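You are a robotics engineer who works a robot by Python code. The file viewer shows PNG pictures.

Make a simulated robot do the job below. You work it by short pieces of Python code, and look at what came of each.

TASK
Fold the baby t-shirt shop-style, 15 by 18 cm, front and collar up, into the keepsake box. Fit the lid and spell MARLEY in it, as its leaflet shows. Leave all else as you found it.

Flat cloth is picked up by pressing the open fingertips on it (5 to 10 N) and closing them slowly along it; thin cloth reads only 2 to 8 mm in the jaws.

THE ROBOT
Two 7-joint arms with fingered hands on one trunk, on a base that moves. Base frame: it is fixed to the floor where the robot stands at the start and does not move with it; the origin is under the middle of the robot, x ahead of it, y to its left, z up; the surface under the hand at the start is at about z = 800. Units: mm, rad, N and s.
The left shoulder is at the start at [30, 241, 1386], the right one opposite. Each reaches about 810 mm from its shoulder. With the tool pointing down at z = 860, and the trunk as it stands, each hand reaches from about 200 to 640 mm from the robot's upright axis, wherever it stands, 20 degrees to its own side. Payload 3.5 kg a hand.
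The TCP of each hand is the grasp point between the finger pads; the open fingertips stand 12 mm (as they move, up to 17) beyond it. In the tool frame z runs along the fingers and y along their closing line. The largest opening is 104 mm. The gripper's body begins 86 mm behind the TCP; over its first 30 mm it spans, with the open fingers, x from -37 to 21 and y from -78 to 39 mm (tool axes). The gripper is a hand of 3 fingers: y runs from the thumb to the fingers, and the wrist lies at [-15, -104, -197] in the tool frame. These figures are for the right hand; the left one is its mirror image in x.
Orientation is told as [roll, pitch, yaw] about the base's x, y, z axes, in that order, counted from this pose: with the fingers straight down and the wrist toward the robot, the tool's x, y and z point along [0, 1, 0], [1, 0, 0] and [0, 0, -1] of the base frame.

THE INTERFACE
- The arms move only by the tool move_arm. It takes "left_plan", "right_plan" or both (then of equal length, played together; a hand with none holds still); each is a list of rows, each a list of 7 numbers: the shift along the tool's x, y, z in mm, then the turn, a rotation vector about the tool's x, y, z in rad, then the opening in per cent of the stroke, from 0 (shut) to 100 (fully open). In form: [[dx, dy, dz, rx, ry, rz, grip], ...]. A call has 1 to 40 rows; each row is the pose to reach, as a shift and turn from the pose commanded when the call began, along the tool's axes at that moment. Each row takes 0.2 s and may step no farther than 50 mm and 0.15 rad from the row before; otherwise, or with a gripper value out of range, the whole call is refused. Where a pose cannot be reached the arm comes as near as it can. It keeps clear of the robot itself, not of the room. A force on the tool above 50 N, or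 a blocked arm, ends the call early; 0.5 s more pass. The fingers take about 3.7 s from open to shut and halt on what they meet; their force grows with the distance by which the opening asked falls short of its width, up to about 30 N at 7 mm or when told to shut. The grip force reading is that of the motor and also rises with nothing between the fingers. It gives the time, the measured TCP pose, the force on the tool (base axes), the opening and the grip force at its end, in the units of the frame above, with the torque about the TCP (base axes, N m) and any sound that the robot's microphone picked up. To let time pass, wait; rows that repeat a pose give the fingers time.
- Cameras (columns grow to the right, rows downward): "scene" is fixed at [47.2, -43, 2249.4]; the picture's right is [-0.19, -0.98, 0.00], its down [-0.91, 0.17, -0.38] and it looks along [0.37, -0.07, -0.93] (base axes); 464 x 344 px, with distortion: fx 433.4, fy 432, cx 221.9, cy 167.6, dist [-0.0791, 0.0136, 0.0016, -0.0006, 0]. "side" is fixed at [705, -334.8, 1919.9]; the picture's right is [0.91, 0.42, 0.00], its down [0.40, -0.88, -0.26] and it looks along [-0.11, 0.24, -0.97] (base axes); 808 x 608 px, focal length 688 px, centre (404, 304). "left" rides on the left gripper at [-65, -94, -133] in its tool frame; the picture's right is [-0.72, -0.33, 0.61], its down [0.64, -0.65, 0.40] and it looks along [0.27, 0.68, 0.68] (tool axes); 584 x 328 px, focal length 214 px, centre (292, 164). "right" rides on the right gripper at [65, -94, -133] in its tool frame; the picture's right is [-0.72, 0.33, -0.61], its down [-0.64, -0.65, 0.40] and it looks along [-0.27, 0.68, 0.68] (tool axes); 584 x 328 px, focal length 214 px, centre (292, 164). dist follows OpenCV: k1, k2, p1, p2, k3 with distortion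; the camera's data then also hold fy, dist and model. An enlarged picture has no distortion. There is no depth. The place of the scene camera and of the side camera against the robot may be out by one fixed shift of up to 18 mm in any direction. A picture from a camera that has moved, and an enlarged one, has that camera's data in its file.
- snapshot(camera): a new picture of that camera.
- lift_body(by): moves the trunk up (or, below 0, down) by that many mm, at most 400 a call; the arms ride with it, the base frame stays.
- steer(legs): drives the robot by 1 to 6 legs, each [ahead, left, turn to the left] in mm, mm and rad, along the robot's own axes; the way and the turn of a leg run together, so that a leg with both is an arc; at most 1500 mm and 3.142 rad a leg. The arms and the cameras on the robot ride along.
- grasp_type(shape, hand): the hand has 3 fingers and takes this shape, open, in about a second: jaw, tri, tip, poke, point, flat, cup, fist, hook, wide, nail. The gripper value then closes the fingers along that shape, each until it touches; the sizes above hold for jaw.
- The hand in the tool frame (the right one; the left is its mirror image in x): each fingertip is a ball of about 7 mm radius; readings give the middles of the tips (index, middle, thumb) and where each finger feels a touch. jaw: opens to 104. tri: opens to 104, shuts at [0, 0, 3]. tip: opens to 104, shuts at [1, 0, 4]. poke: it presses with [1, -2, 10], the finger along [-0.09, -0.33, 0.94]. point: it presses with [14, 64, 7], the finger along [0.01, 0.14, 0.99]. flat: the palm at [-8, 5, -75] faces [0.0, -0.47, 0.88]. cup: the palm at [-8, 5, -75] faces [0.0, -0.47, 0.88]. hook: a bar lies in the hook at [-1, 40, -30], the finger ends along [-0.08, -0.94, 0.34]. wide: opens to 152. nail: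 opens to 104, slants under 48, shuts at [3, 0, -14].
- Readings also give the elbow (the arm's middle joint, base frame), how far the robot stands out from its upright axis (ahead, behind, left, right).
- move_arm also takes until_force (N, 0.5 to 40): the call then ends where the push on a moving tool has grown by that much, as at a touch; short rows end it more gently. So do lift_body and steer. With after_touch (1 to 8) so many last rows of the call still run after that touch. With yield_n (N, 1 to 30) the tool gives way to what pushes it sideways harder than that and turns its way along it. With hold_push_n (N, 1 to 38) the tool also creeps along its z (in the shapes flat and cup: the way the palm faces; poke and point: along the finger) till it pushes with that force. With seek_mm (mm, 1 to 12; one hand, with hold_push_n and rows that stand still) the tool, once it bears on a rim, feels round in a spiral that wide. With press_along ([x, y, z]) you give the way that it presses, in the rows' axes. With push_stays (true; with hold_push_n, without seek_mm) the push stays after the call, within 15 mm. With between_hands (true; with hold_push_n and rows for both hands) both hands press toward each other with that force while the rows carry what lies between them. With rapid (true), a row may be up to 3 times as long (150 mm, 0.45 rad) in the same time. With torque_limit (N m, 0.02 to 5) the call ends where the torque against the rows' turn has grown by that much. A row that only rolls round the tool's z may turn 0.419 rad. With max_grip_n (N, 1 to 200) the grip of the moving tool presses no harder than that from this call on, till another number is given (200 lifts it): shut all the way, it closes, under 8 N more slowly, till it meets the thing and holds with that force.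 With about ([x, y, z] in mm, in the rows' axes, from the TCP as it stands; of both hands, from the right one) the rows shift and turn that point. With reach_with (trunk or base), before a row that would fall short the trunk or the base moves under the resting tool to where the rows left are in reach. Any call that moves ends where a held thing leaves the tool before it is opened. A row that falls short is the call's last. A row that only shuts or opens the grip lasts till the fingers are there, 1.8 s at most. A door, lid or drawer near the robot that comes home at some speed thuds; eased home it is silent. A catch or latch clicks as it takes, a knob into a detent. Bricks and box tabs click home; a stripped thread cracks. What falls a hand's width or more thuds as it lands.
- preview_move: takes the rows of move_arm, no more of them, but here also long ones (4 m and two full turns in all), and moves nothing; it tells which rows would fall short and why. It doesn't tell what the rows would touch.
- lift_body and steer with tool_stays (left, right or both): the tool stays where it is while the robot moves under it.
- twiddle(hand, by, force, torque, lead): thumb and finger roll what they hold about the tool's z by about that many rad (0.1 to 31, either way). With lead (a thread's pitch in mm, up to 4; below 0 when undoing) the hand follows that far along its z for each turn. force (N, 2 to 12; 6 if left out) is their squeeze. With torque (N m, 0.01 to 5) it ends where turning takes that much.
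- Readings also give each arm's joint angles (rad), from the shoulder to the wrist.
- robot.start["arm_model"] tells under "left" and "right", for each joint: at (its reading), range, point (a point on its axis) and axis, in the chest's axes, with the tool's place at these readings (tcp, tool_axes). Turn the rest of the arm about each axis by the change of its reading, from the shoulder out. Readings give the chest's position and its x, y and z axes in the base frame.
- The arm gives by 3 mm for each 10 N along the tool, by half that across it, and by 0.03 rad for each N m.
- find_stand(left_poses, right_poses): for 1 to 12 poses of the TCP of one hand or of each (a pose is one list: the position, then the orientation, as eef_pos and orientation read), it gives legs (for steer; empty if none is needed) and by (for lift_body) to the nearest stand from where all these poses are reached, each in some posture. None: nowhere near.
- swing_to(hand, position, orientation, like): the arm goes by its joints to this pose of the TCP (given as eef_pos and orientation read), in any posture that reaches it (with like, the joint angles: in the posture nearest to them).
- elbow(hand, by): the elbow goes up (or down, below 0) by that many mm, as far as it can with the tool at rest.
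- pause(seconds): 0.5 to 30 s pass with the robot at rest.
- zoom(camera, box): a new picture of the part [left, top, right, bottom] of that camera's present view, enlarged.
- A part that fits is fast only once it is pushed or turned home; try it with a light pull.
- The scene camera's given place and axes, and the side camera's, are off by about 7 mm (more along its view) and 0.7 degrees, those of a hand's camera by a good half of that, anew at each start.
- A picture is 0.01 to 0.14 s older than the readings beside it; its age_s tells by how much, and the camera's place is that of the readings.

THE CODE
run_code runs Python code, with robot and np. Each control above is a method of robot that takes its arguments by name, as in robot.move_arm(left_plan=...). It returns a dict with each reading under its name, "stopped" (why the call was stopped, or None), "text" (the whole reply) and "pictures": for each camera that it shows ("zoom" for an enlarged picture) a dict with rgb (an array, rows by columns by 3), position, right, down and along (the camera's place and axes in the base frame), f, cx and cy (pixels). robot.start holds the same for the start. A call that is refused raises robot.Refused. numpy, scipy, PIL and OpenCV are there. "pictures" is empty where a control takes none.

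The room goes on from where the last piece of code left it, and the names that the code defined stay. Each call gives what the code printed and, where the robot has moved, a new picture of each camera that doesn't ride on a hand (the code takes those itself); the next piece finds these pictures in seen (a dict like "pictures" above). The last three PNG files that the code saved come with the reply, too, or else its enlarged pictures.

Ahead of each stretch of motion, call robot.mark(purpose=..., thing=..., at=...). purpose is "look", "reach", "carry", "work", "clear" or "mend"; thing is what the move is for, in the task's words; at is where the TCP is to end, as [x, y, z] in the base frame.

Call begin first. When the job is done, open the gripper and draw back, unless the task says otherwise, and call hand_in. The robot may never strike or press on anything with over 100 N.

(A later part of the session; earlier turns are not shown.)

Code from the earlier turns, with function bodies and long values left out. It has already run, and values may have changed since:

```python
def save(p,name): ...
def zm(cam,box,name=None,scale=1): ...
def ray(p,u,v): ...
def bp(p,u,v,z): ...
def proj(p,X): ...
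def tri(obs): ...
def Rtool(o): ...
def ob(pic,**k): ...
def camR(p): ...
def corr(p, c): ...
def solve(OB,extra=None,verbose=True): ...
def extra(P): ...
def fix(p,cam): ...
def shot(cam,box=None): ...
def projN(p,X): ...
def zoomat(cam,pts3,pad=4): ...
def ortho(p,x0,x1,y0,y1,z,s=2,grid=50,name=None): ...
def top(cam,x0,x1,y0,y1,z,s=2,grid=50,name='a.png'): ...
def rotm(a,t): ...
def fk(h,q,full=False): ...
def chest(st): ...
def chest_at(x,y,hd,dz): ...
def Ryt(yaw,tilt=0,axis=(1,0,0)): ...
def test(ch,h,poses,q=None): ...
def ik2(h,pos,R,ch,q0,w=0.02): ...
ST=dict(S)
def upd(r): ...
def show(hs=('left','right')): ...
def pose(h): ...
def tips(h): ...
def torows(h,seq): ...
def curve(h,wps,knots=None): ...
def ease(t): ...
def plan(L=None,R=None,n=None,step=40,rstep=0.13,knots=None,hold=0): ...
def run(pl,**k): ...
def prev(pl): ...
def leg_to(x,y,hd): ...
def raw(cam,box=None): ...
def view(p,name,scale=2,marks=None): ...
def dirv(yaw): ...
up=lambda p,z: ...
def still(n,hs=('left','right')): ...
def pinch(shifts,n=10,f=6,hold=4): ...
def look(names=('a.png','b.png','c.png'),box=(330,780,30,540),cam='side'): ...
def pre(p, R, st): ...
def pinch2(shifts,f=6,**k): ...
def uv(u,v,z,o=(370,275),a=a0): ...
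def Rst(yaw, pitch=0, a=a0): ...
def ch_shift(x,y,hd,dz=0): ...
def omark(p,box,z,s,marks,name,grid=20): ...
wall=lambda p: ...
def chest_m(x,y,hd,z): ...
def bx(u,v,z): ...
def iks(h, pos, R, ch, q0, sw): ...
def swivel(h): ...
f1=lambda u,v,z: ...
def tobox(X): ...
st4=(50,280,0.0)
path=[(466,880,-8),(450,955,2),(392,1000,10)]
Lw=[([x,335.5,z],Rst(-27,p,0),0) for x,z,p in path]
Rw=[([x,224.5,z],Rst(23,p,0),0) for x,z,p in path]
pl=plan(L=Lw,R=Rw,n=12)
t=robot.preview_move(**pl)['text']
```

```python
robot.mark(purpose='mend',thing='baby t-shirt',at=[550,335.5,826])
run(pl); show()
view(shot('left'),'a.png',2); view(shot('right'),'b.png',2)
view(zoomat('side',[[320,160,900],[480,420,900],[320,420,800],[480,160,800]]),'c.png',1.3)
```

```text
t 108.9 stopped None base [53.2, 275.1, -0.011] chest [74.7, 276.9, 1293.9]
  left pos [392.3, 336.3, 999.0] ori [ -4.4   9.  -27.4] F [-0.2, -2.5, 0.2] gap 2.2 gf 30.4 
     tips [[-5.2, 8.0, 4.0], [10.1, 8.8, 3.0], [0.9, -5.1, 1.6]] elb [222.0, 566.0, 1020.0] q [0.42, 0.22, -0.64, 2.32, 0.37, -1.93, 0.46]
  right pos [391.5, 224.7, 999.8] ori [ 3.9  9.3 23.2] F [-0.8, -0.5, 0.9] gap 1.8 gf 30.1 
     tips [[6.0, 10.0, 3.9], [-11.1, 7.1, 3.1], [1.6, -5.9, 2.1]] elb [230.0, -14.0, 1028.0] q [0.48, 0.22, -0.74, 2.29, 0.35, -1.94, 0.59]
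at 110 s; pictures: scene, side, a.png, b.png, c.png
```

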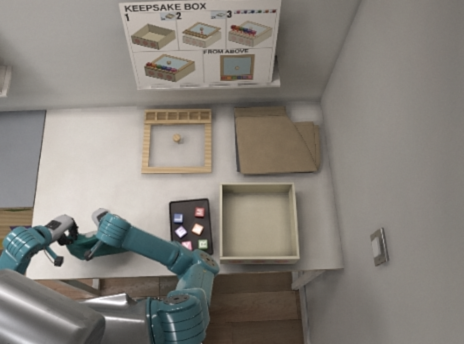

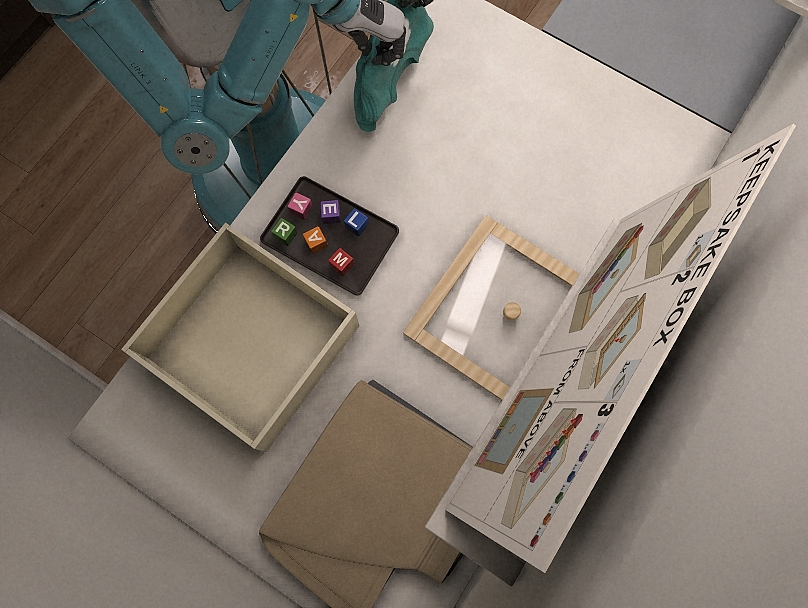

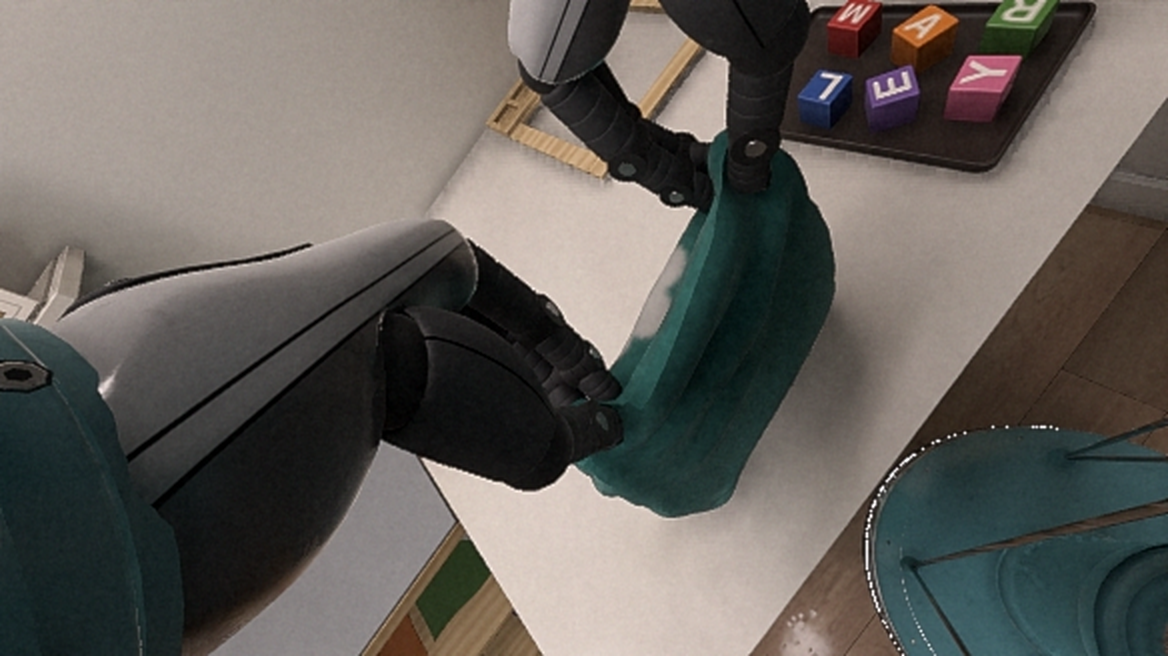

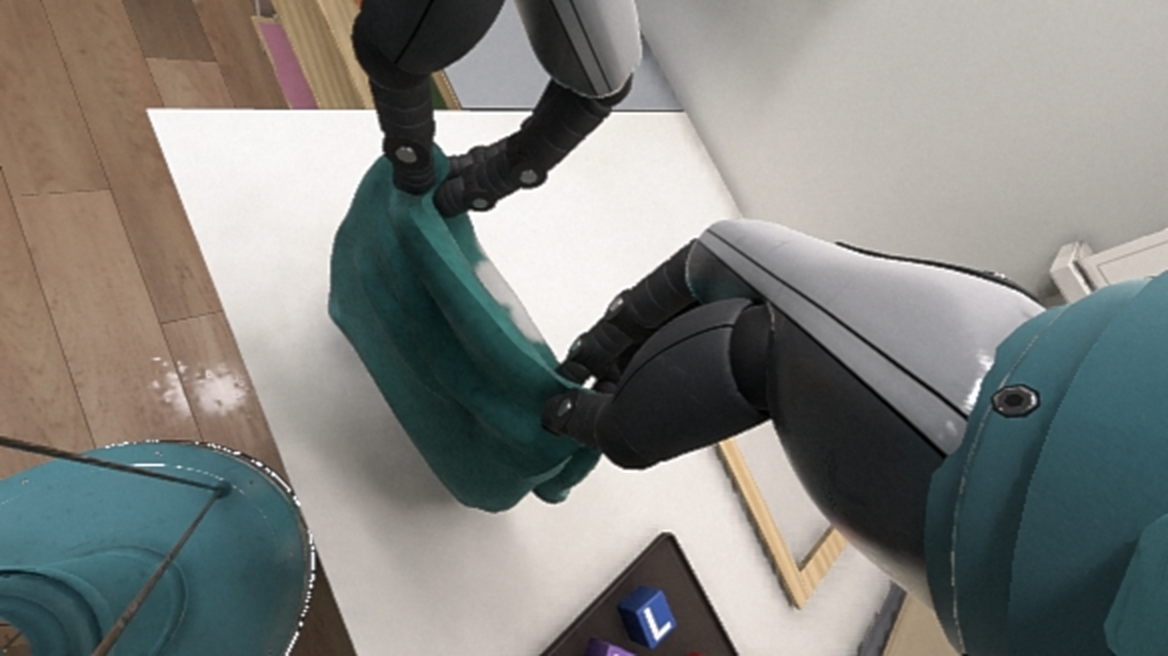

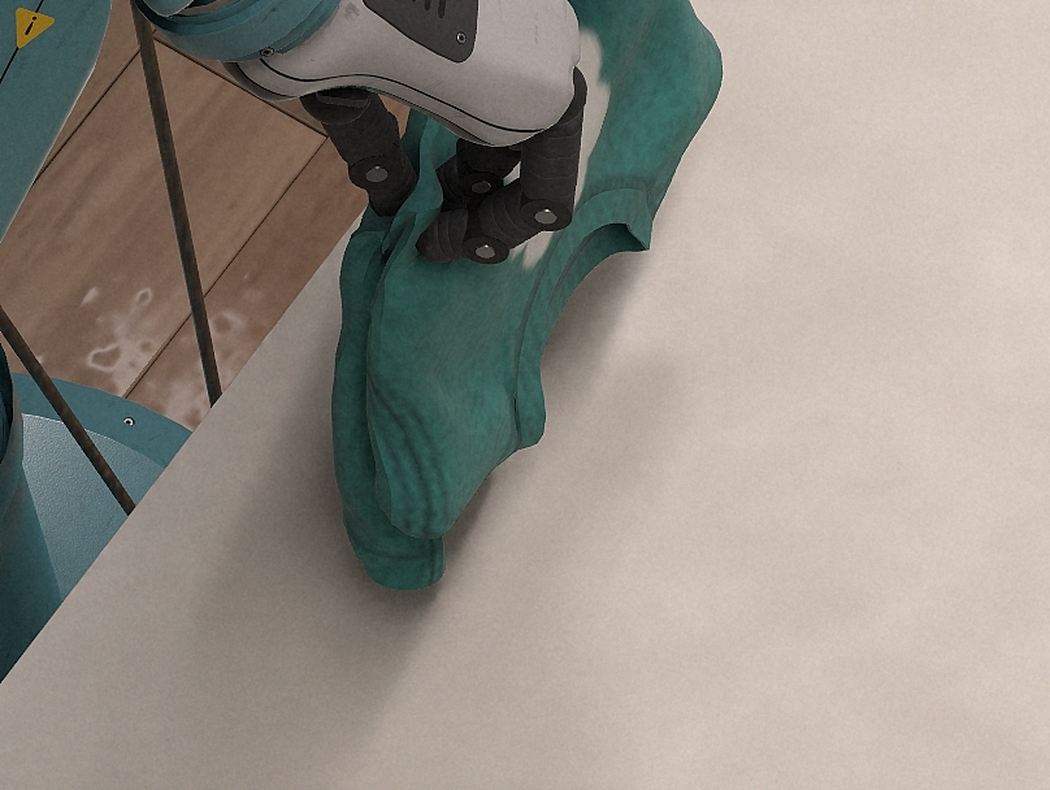

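```python
path=[(412,978,11),(455,953,13),(502,922,16),(540,872,20),(556,828,24)]
Lw=[([x,335.5,z],Rst(-27,p,0),0) for x,z,p in path];Rw=[([x,224.5,z],Rst(23,p,0),0) for x,z,p in path]
pl=plan(L=Lw,R=Rw,n=18); t=robot.preview_move(**pl)['text']; print(t)
if t.startswith('every row'):
    run(pl); show()
    top('side',330,610,140,420,812,3,20,'a.png'); view(shot('left'),'b.png',2); view(shot('right'),'c.png',2)
```

```text
every row is in reach
left fingertips at the last pose, as now bent (base frame): [[559.0, 326.0, 823.0], [566.0, 339.0, 820.0], [552.0, 338.0, 829.0]]
right fingertips at the last pose, as now bent (base frame): [[561.0, 233.0, 822.0], [565.0, 217.0, 821.0], [550.0, 223.0, 829.0]]
t 115.2 stopped None base [53.2, 275.1, -0.011] chest [74.3, 277.1, 1294.8]
  left pos [555.7, 334.1, 829.2] ori [-11.9  21.1 -29.4] F [-1.0, -2.5, 2.3] gap 2.2 gf 30.7 
     tips [[-5.2, 8.0, 4.0], [10.1, 7.7, 2.9], [0.8, -6.1, 2.3]] elb [309.0, 522.0, 1077.0] q [0.77, 0.08, -0.68, 1.0, 0.64, -1.26, 0.07]
  right pos [555.9, 224.9, 828.2] ori [ 9.4 21.8 25.1] F [-0.7, -1.2, 4.1] gap 1.5 gf 29.5 
     tips [[6.0, 10.0, 3.9], [-11.1, 7.1, 3.1], [1.6, -5.9, 2.1]] elb [310.0, 37.0, 1084.0] q [0.81, 0.06, -0.78, 0.96, 0.63, -1.24, 0.18]
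at 115 s; pictures: scene, side, a.png, b.png, c.png
```

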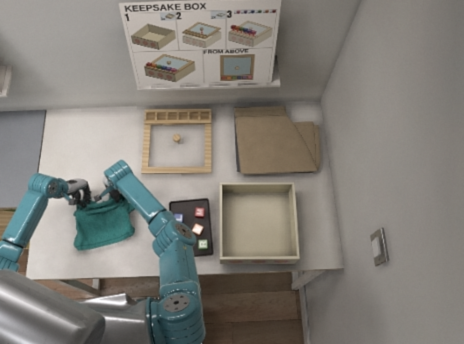

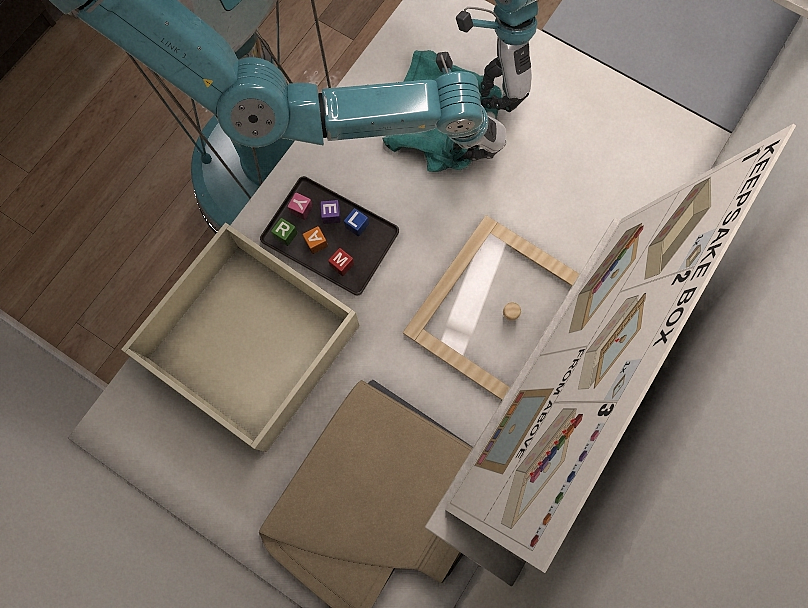

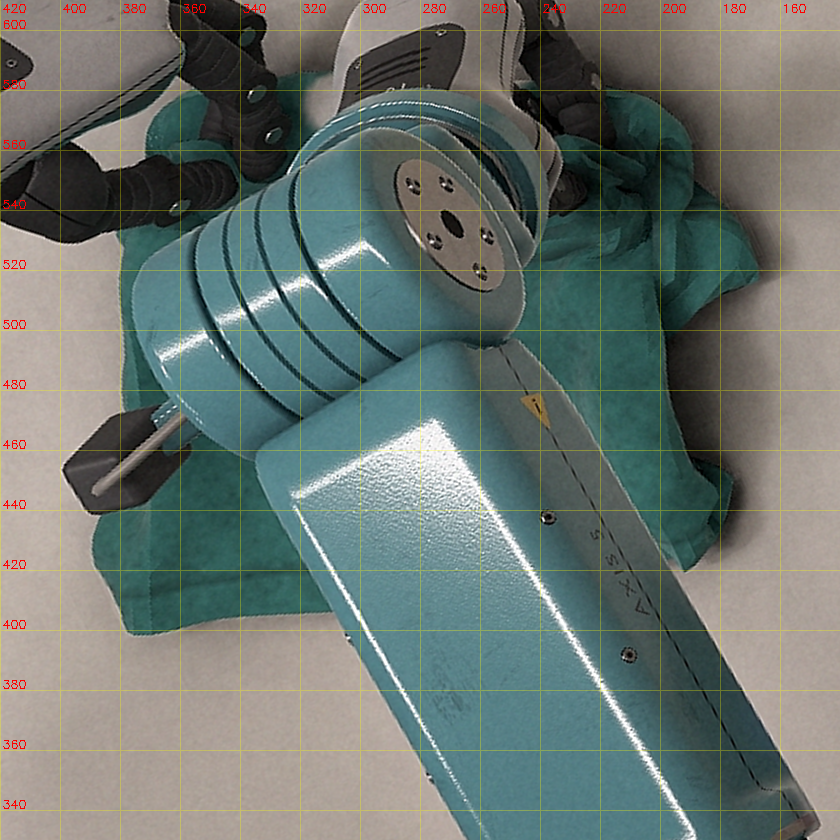

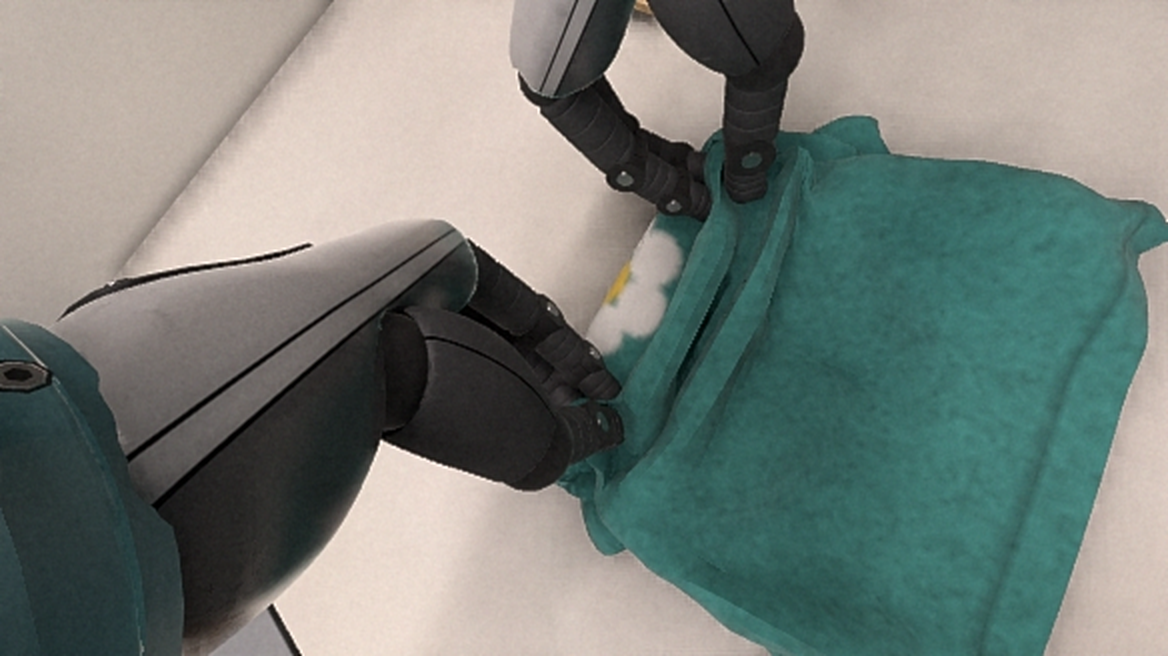

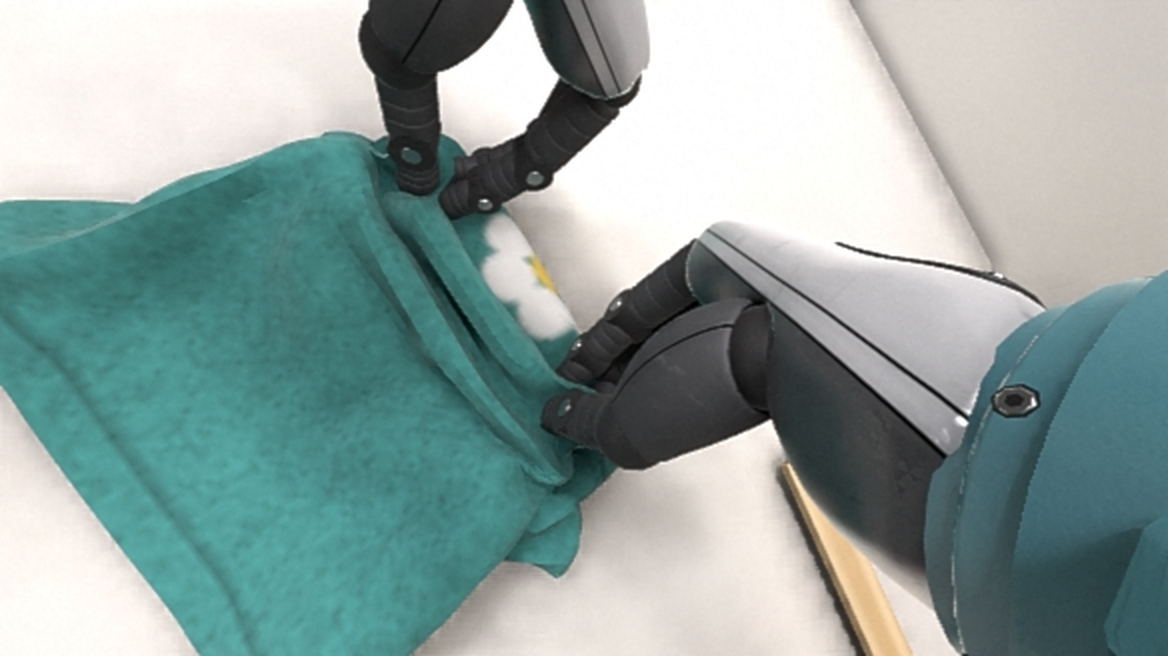

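```python
B=(370,520,150,420)
ortho(shot('left'),*B,806,4,20,'a.png'); ortho(shot('right'),*B,806,4,20,'b.png'); top('scene',*B,806,4,20,'c.png')
```

```text
at 115 s; pictures: a.png, b.png, c.png
```

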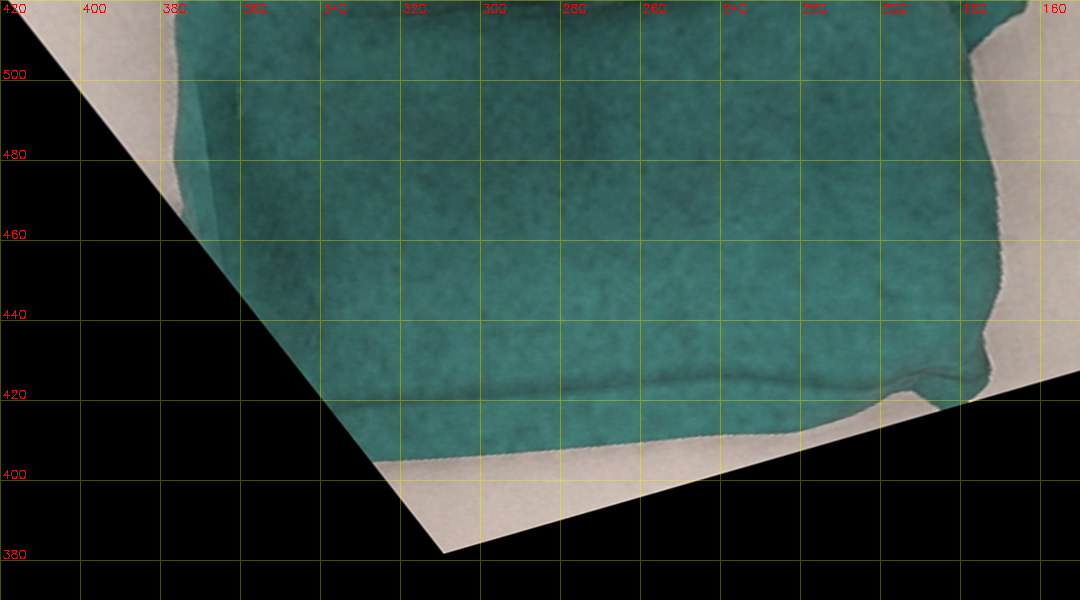

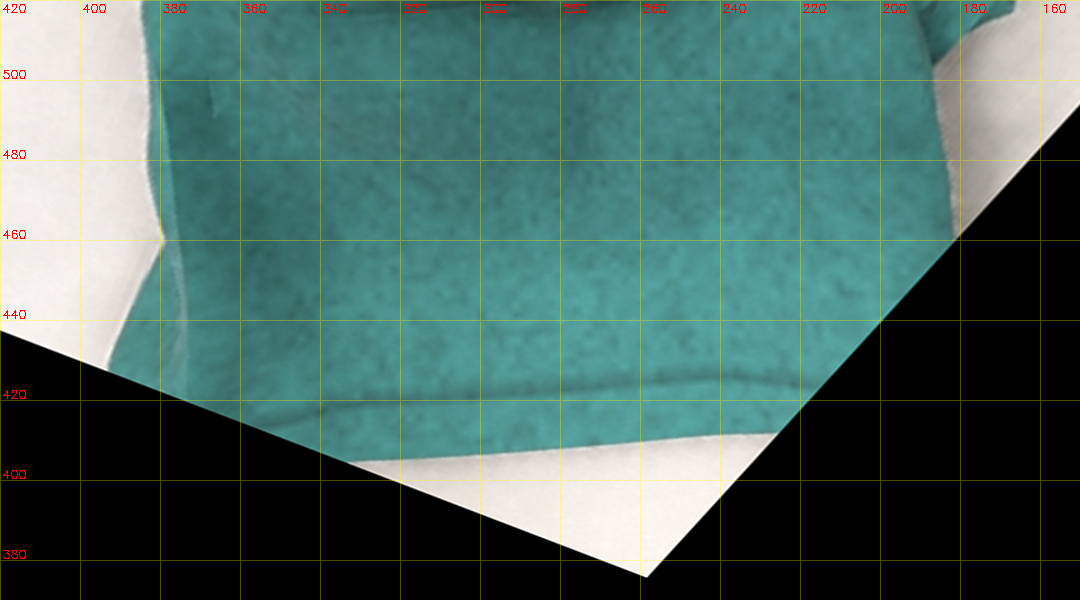

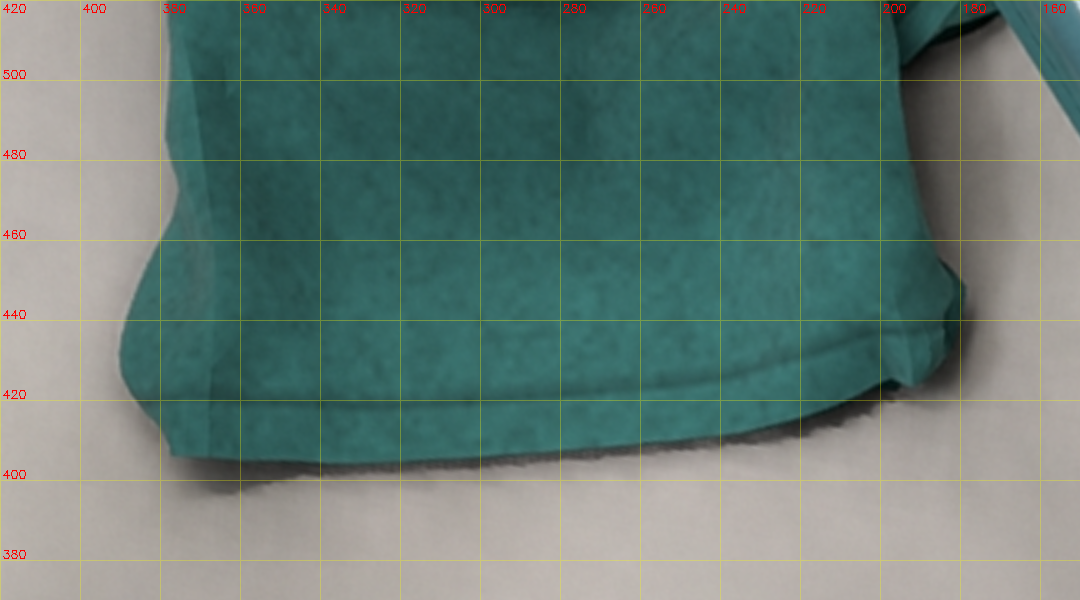

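```python
gL=np.array([419.5,351,0]); gR=np.array([428.5,217,0])
robot.mark(purpose='mend',thing='baby t-shirt',at=[419.5,351,815])
Lw=[([557,335,833],Rst(-27,22,0),20),([545,338,880],Rst(-27,12,0),27),(up(gL+[15,0,0],868),Rst(-25,-2,0),27),(up(gL,845),Rst(-25,-4,0),27)]
Rw=[([557,225,833],Rst(23,22,0),20),([545,223,880],Rst(24,12,0),27),(up(gR+[15,0,0],868),Rst(25,-2,0),27),(up(gR,845),Rst(25,-4,0),27)]
pl=plan(L=Lw,R=Rw,n=18,knots=np.array([0,.28,.5,.82,1])); t=robot.preview_move(**pl)['text']; print(t)
if t.startswith('every row'):
    run(pl); show()
    mk=list(tips('left'))+list(tips('right'))
    omark(zoomat('side',[[x,y,806] for x in (370,620) for y in (150,420)]),(370,620,150,420),806,3.5,mk,'a.png')
    omark(shot('left'),B,806,4,mk,'b.png');omark(shot('right'),B,806,4,mk,'c.png')
```

```text
every row is in reach
left fingertips at the last pose, as now bent (base frame): [[425.0, 343.0, 840.0], [431.0, 357.0, 842.0], [415.0, 355.0, 842.0]]
right fingertips at the last pose, as now bent (base frame): [[436.0, 226.0, 842.0], [440.0, 210.0, 843.0], [423.0, 216.0, 843.0]]
t 119.4 stopped None base [53.2, 275.1, -0.011] chest [74.4, 277.1, 1293.9]
  left pos [419.4, 351.6, 843.7] ori [  1.7  -3.4 -25. ] F [0.2, -0.8, 0.1] gap 28.5 gf 0.0 
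     tips [[-6.1, 20.9, 3.3], [10.7, 20.9, 3.3], [-0.3, -22.2, 3.3]] elb [140.0, 624.0, 1012.0] q [0.14, 0.43, -0.8, 2.03, -0.0, -1.14, 0.52]
  right pos [428.3, 217.4, 845.7] ori [-1.3 -3.5 24.6] F [-0.4, 0.1, 0.2] gap 27.5 gf 0.1 
     tips [[6.2, 21.5, 3.7], [-11.7, 20.8, 3.2], [0.3, -21.5, 2.6]] elb [162.0, -66.0, 1016.0] q [0.26, 0.42, -0.92, 1.97, 0.01, -1.15, 0.6]
at 119 s; pictures: scene, side, a.png, b.png, c.png
```

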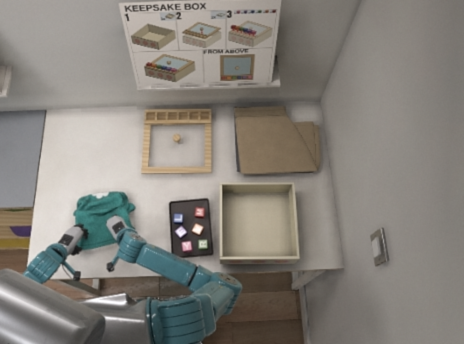

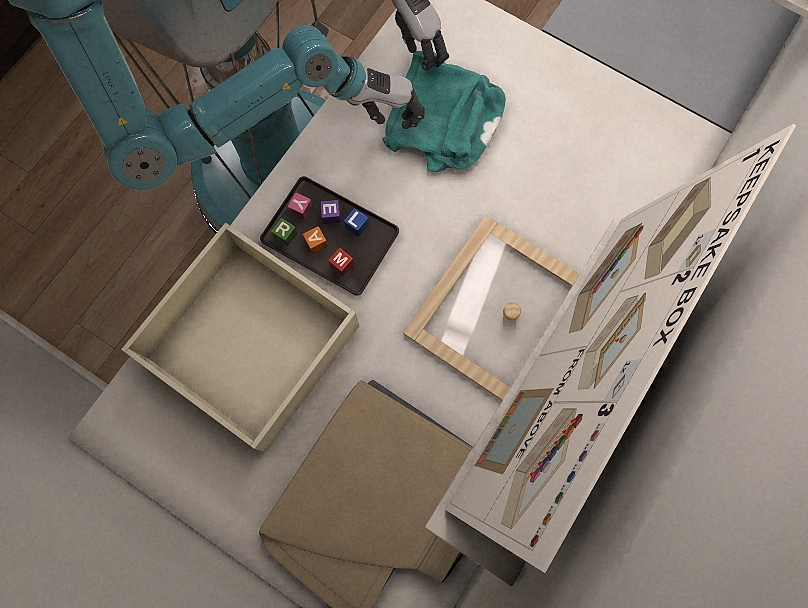

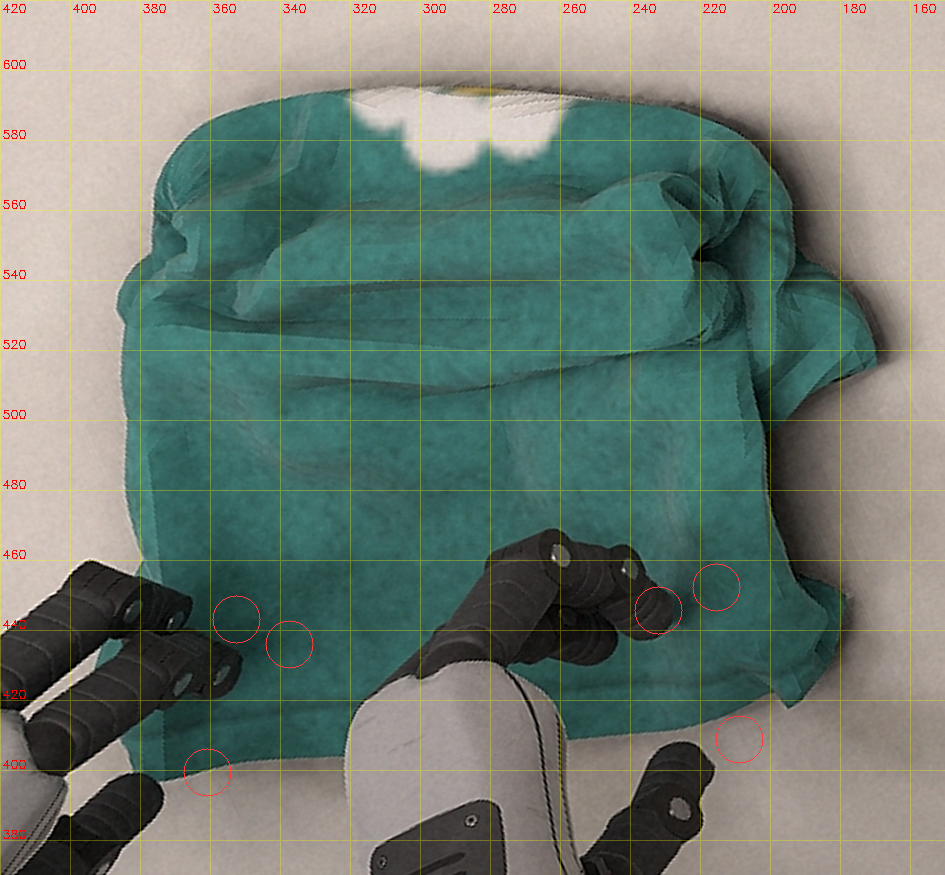

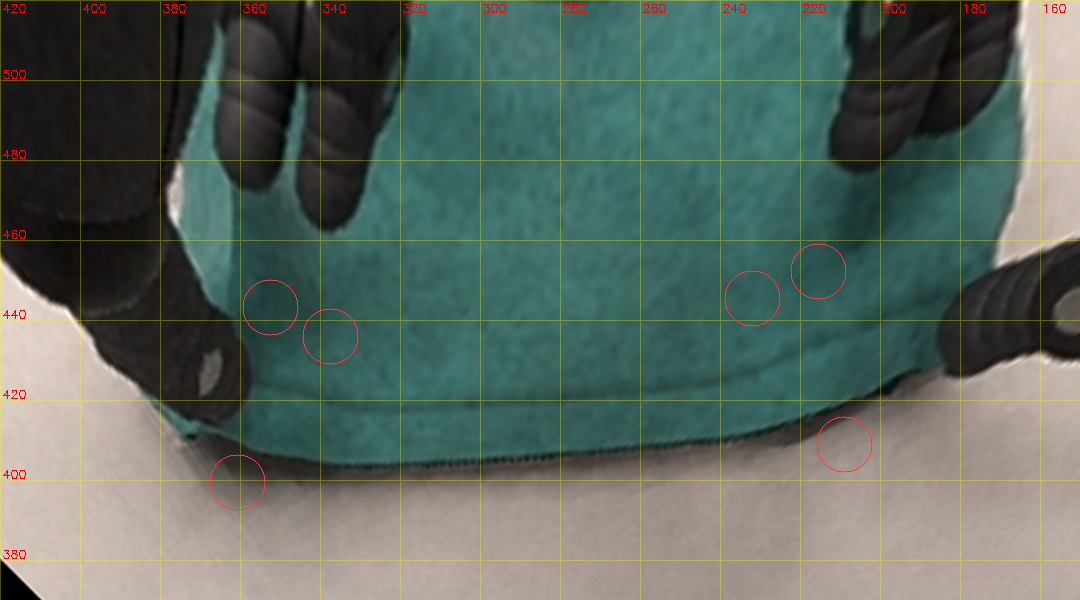

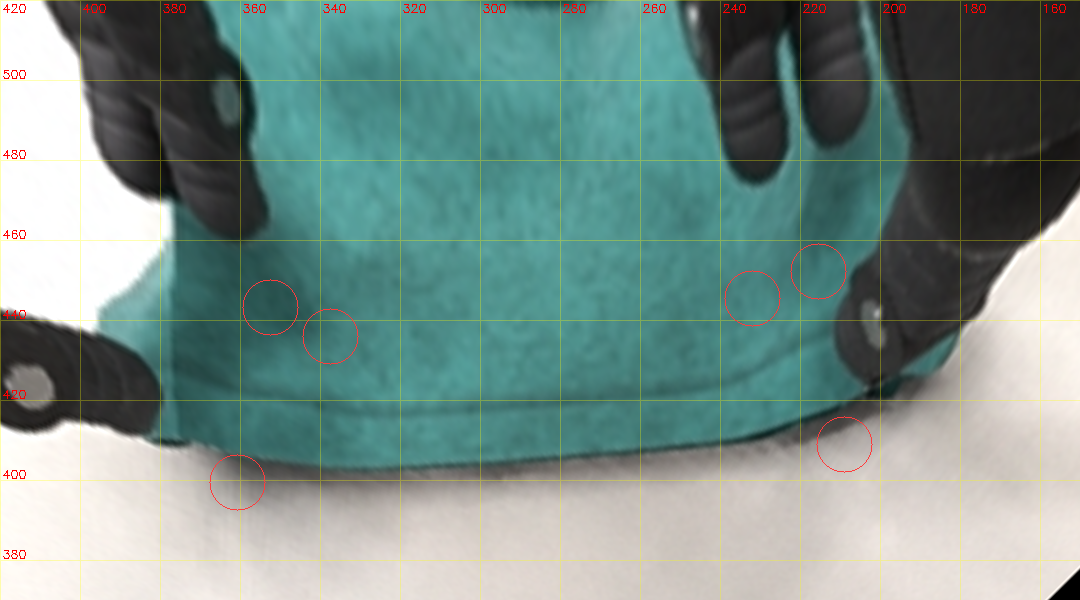

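```python
gR=np.array([431.5,217,0]); gL=np.array([421,351,0])
run(plan(L=[(up(gL,819),Rst(-25,-4,0),27)],R=[(up(gR,819),Rst(25,-4,0),27)],n=3))
run(still(4),hold_push_n=7)
r=pinch2({'left':12,'right':12},f=7); show()
pL,_=pose('left');pR,_=pose('right')
if min(ST['left_finger_gap'],ST['right_finger_gap'])>1.5:
    path=[(445,880,-3),(490,970,-2),(510,1040,-2)]
    Lw=[([x,pL[1]+1,z],Rst(-25,p,0),0) for x,z,p in path];Rw=[([x+(6 if z<900 else 0),pR[1]-1,z],Rst(25,p,0),0) for x,z,p in path]
    r=run(plan(L=Lw,R=Rw,n=12)); show()
    if r['stopped'] is None: upd(robot.lift_body(by=125)); show()
view(shot('left'),'a.png',2); view(shot('right'),'b.png',2)
view(zoomat('side',[[400,120,1000],[620,440,1000],[400,440,800],[620,120,800]]),'c.png',1.3)
```

```text
t 124.2 stopped None base [53.2, 275.1, -0.011] chest [73.5, 276.8, 1293.9]
  left pos [432.6, 344.3, 811.7] ori [  1.7  -4.2 -25. ] F [-1.0, -1.3, 7.6] gap 4.2 gf 29.7 
     tips [[-6.2, 6.7, 2.4], [11.6, 10.6, 2.8], [4.4, -0.4, -1.5]] elb [143.0, 611.0, 1008.0] q [0.15, 0.39, -0.81, 1.88, -0.03, -1.01, 0.52]
  right pos [444.5, 221.1, 812.2] ori [-1.8 -4.  25.2] F [0.7, -1.5, 7.8] gap 4.0 gf 30.0 
     tips [[6.2, 10.2, 3.8], [-11.0, 5.0, 2.0], [2.7, -3.9, 1.0]] elb [166.0, -54.0, 1013.0] q [0.28, 0.38, -0.92, 1.81, -0.01, -1.02, 0.58]
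t 127.1 stopped None base [53.2, 275.1, -0.011] chest [74.4, 277.0, 1294.9]
  left pos [511.1, 345.1, 1036.5] ori [  1.2  -1.3 -25. ] F [-0.8, -0.9, -1.2] gap 3.0 gf 30.3 
     tips [[-6.2, 6.7, 2.4], [12.2, 10.8, 4.3], [4.4, -0.4, -1.5]] elb [283.0, 579.0, 1062.0] q [0.66, 0.27, -0.63, 2.07, 0.39, -1.71, 0.41]
  right pos [510.6, 221.3, 1035.8] ori [-1.  -1.3 25. ] F [-0.1, -0.2, -0.2] gap 2.8 gf 30.1 
     tips [[4.4, 10.3, 4.6], [-9.6, 4.2, 1.8], [1.3, -4.3, 0.6]] elb [289.0, -27.0, 1073.0] q [0.73, 0.27, -0.73, 2.03, 0.41, -1.68, 0.47]
t 129.3 stopped None base [53.2, 275.1, -0.011] chest [57.3, 277.3, 1419.7]
  left pos [511.7, 345.6, 1160.0] ori [  1.3  -1.7 -25. ] F [-0.3, -1.5, 0.0] gap 3.0 gf 29.8 
     tips [[-6.2, 6.7, 2.4], [12.2, 10.8, 4.3], [4.4, -0.4, -1.5]] elb [269.0, 572.0, 1189.0] q [0.62, 0.24, -0.61, 2.0, 0.38, -1.68, 0.36]
  right pos [510.7, 221.0, 1159.0] ori [-1.  -1.2 25. ] F [-0.1, 0.0, 0.3] gap 2.8 gf 30.2 
     tips [[4.4, 10.3, 4.6], [-9.6, 4.2, 1.8], [1.3, -4.3, 0.6]] elb [271.0, -14.0, 1195.0] q [0.67, 0.22, -0.67, 1.96, 0.39, -1.66, 0.39]
at 131 s; pictures: scene, side, a.png, b.png, c.png
```

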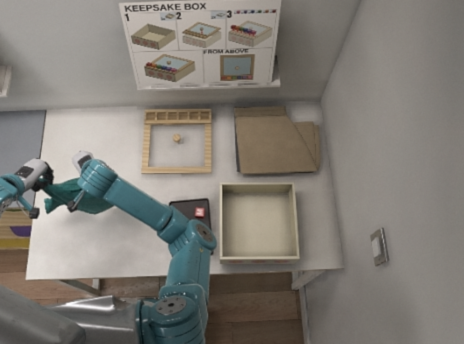

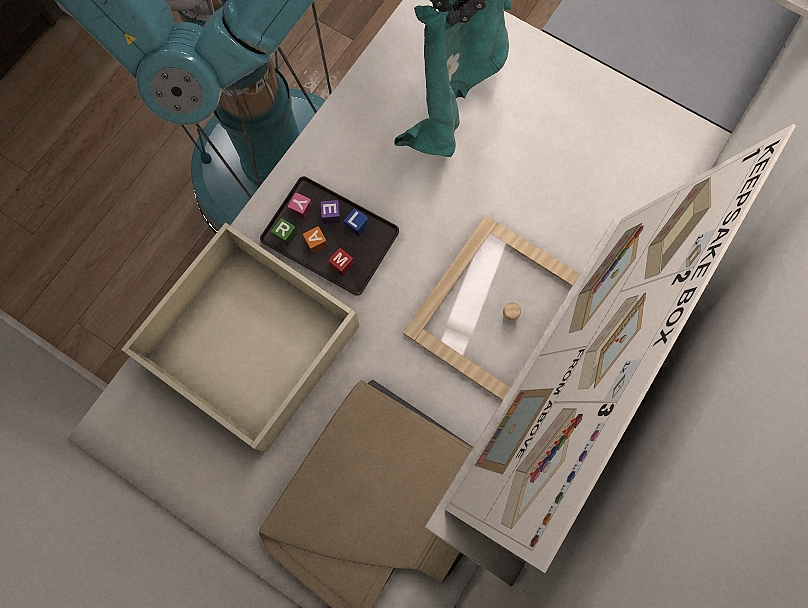

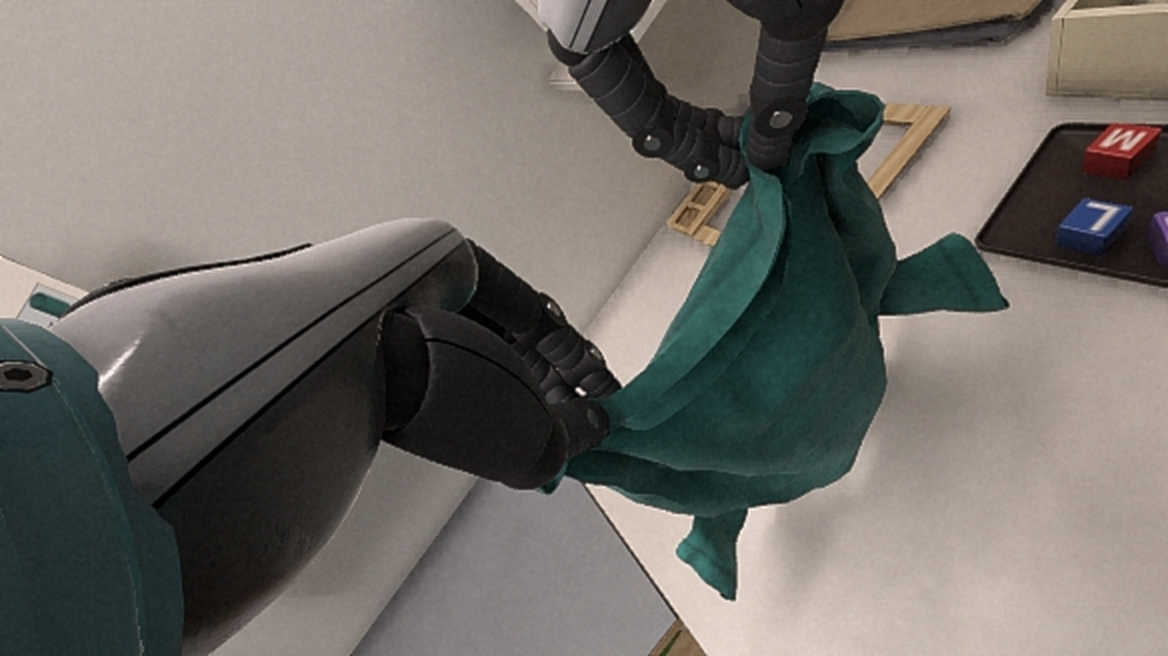

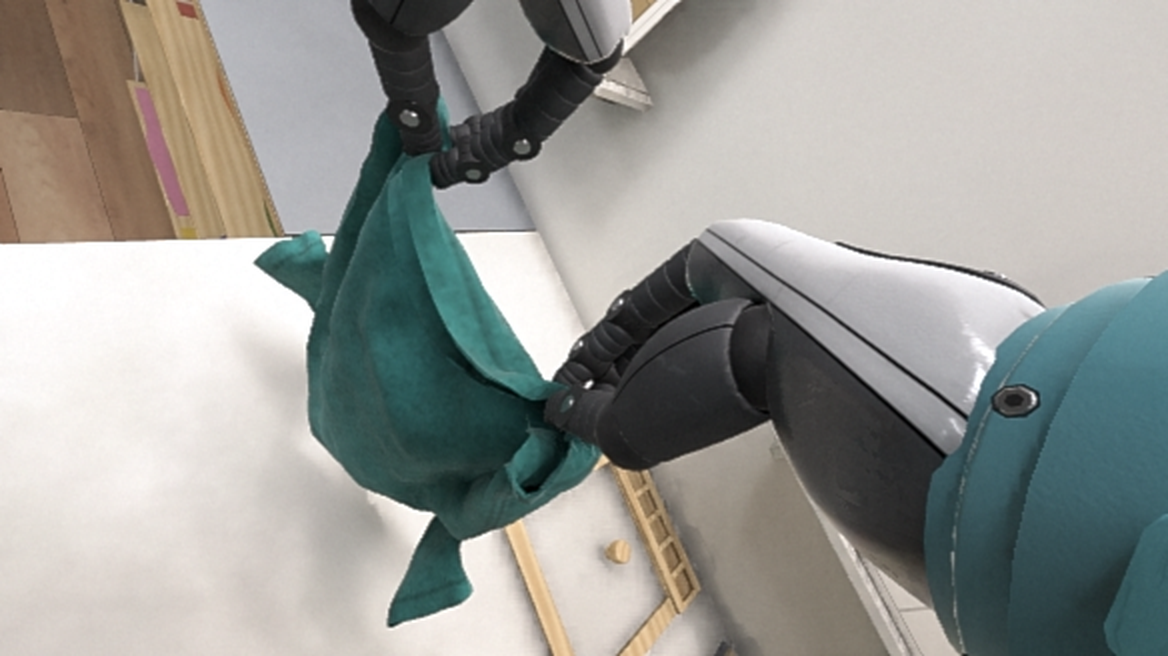

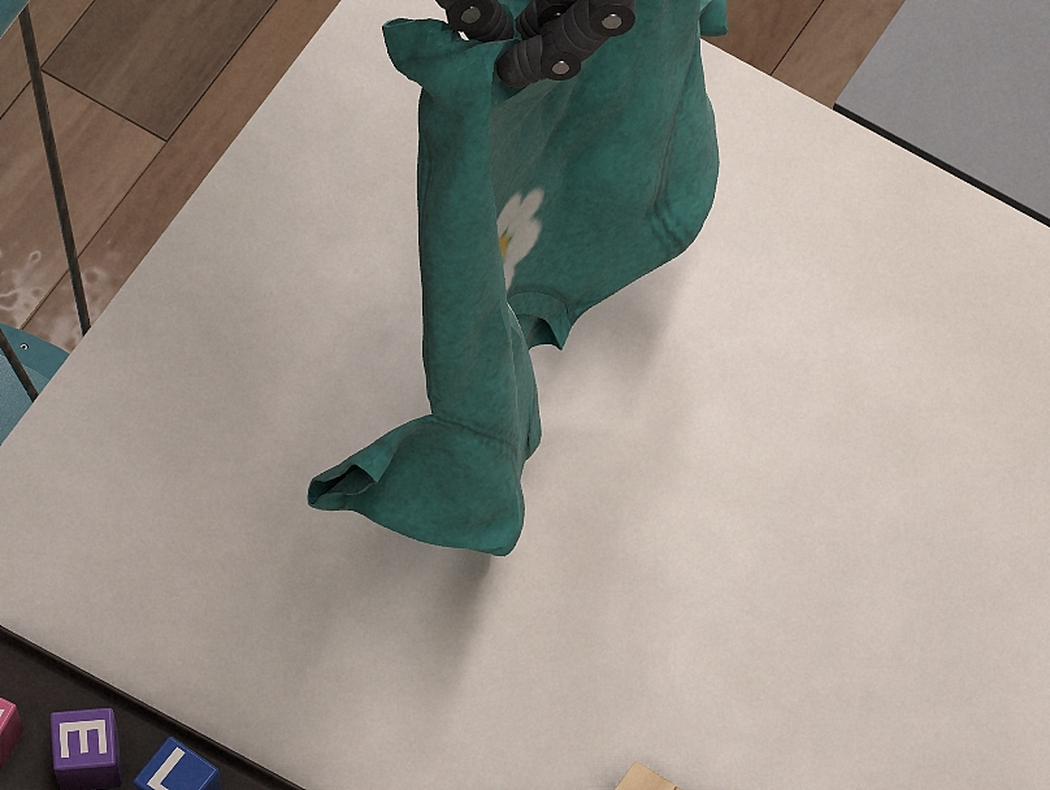

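```python
ortho(shot('side'),-900,400,-500,900,0,0.7,100,'a.png'); ortho(shot('scene'),-900,400,-500,900,0,0.7,100,'b.png')
```

```text
at 131 s; pictures: a.png, b.png
```

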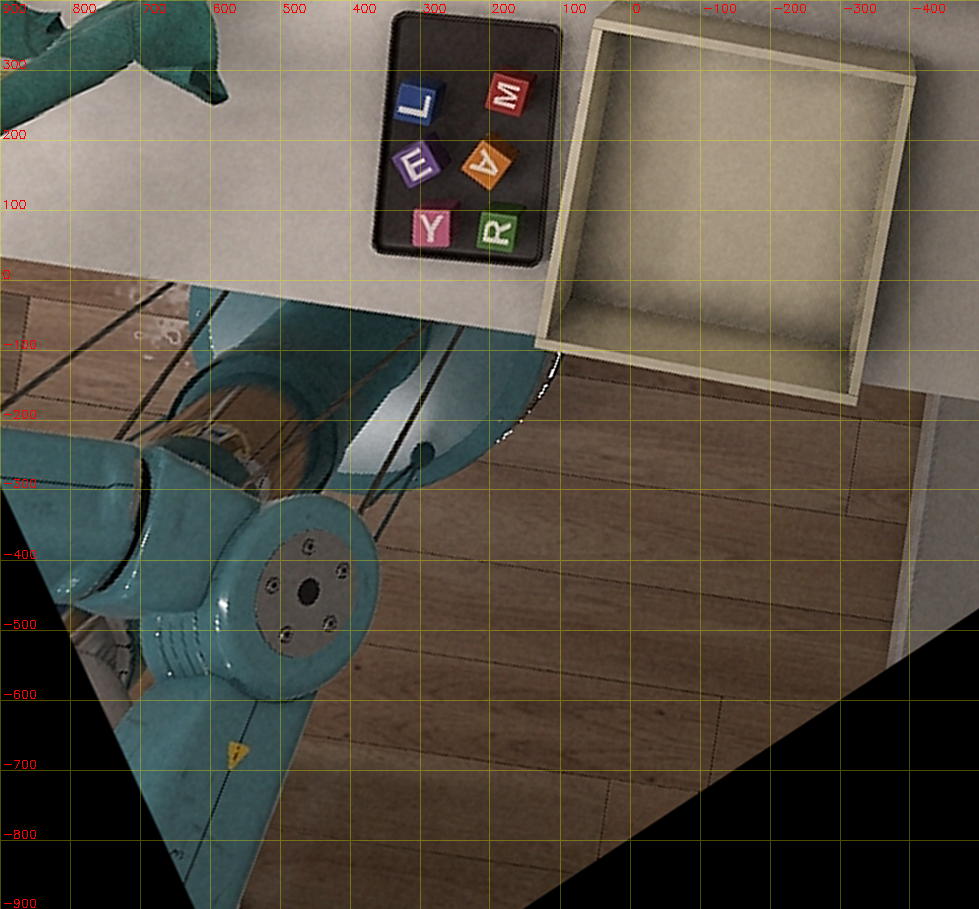

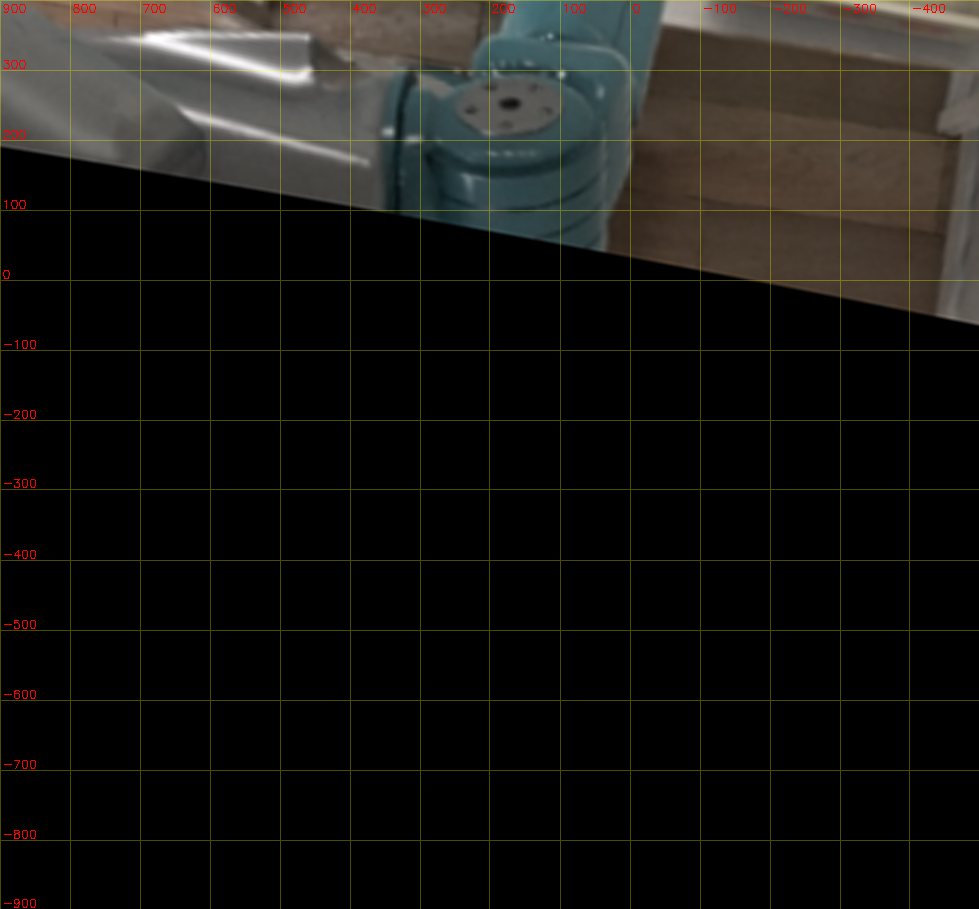

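```python
robot.mark(purpose='mend',thing='baby t-shirt',at=[712,360,826])
upd(robot.steer(legs=[leg_to(-215,289,0.0)])); 
if ST['stopped'] is None: upd(robot.lift_body(by=-160))
show()
view(shot('left'),'a.png',2); view(shot('right'),'b.png',2)
```

```text
t 135.9 stopped None base [-215.7, 295.3, 0.0] chest [-183.4, 291.6, 1259.9]
  left pos [245.9, 363.7, 1001.8] ori [  1.2  -1.7 -24.5] F [-0.5, -0.9, 0.3] gap 3.0 gf 30.0 
     tips [[-6.2, 6.7, 2.4], [12.2, 10.8, 4.3], [4.4, -0.4, -1.5]] elb [13.0, 584.0, 1016.0] q [0.63, 0.23, -0.59, 2.1, 0.34, -1.74, 0.36]
  right pos [246.6, 240.1, 1001.5] ori [-1.  -1.4 25.6] F [0.2, 0.0, 0.0] gap 2.8 gf 29.9 
     tips [[4.4, 10.3, 4.6], [-9.6, 4.2, 1.8], [1.3, -4.3, 0.6]] elb [19.0, 12.0, 1020.0] q [0.67, 0.18, -0.64, 2.06, 0.33, -1.74, 0.37]
at 137 s; pictures: scene, side, a.png, b.png
```

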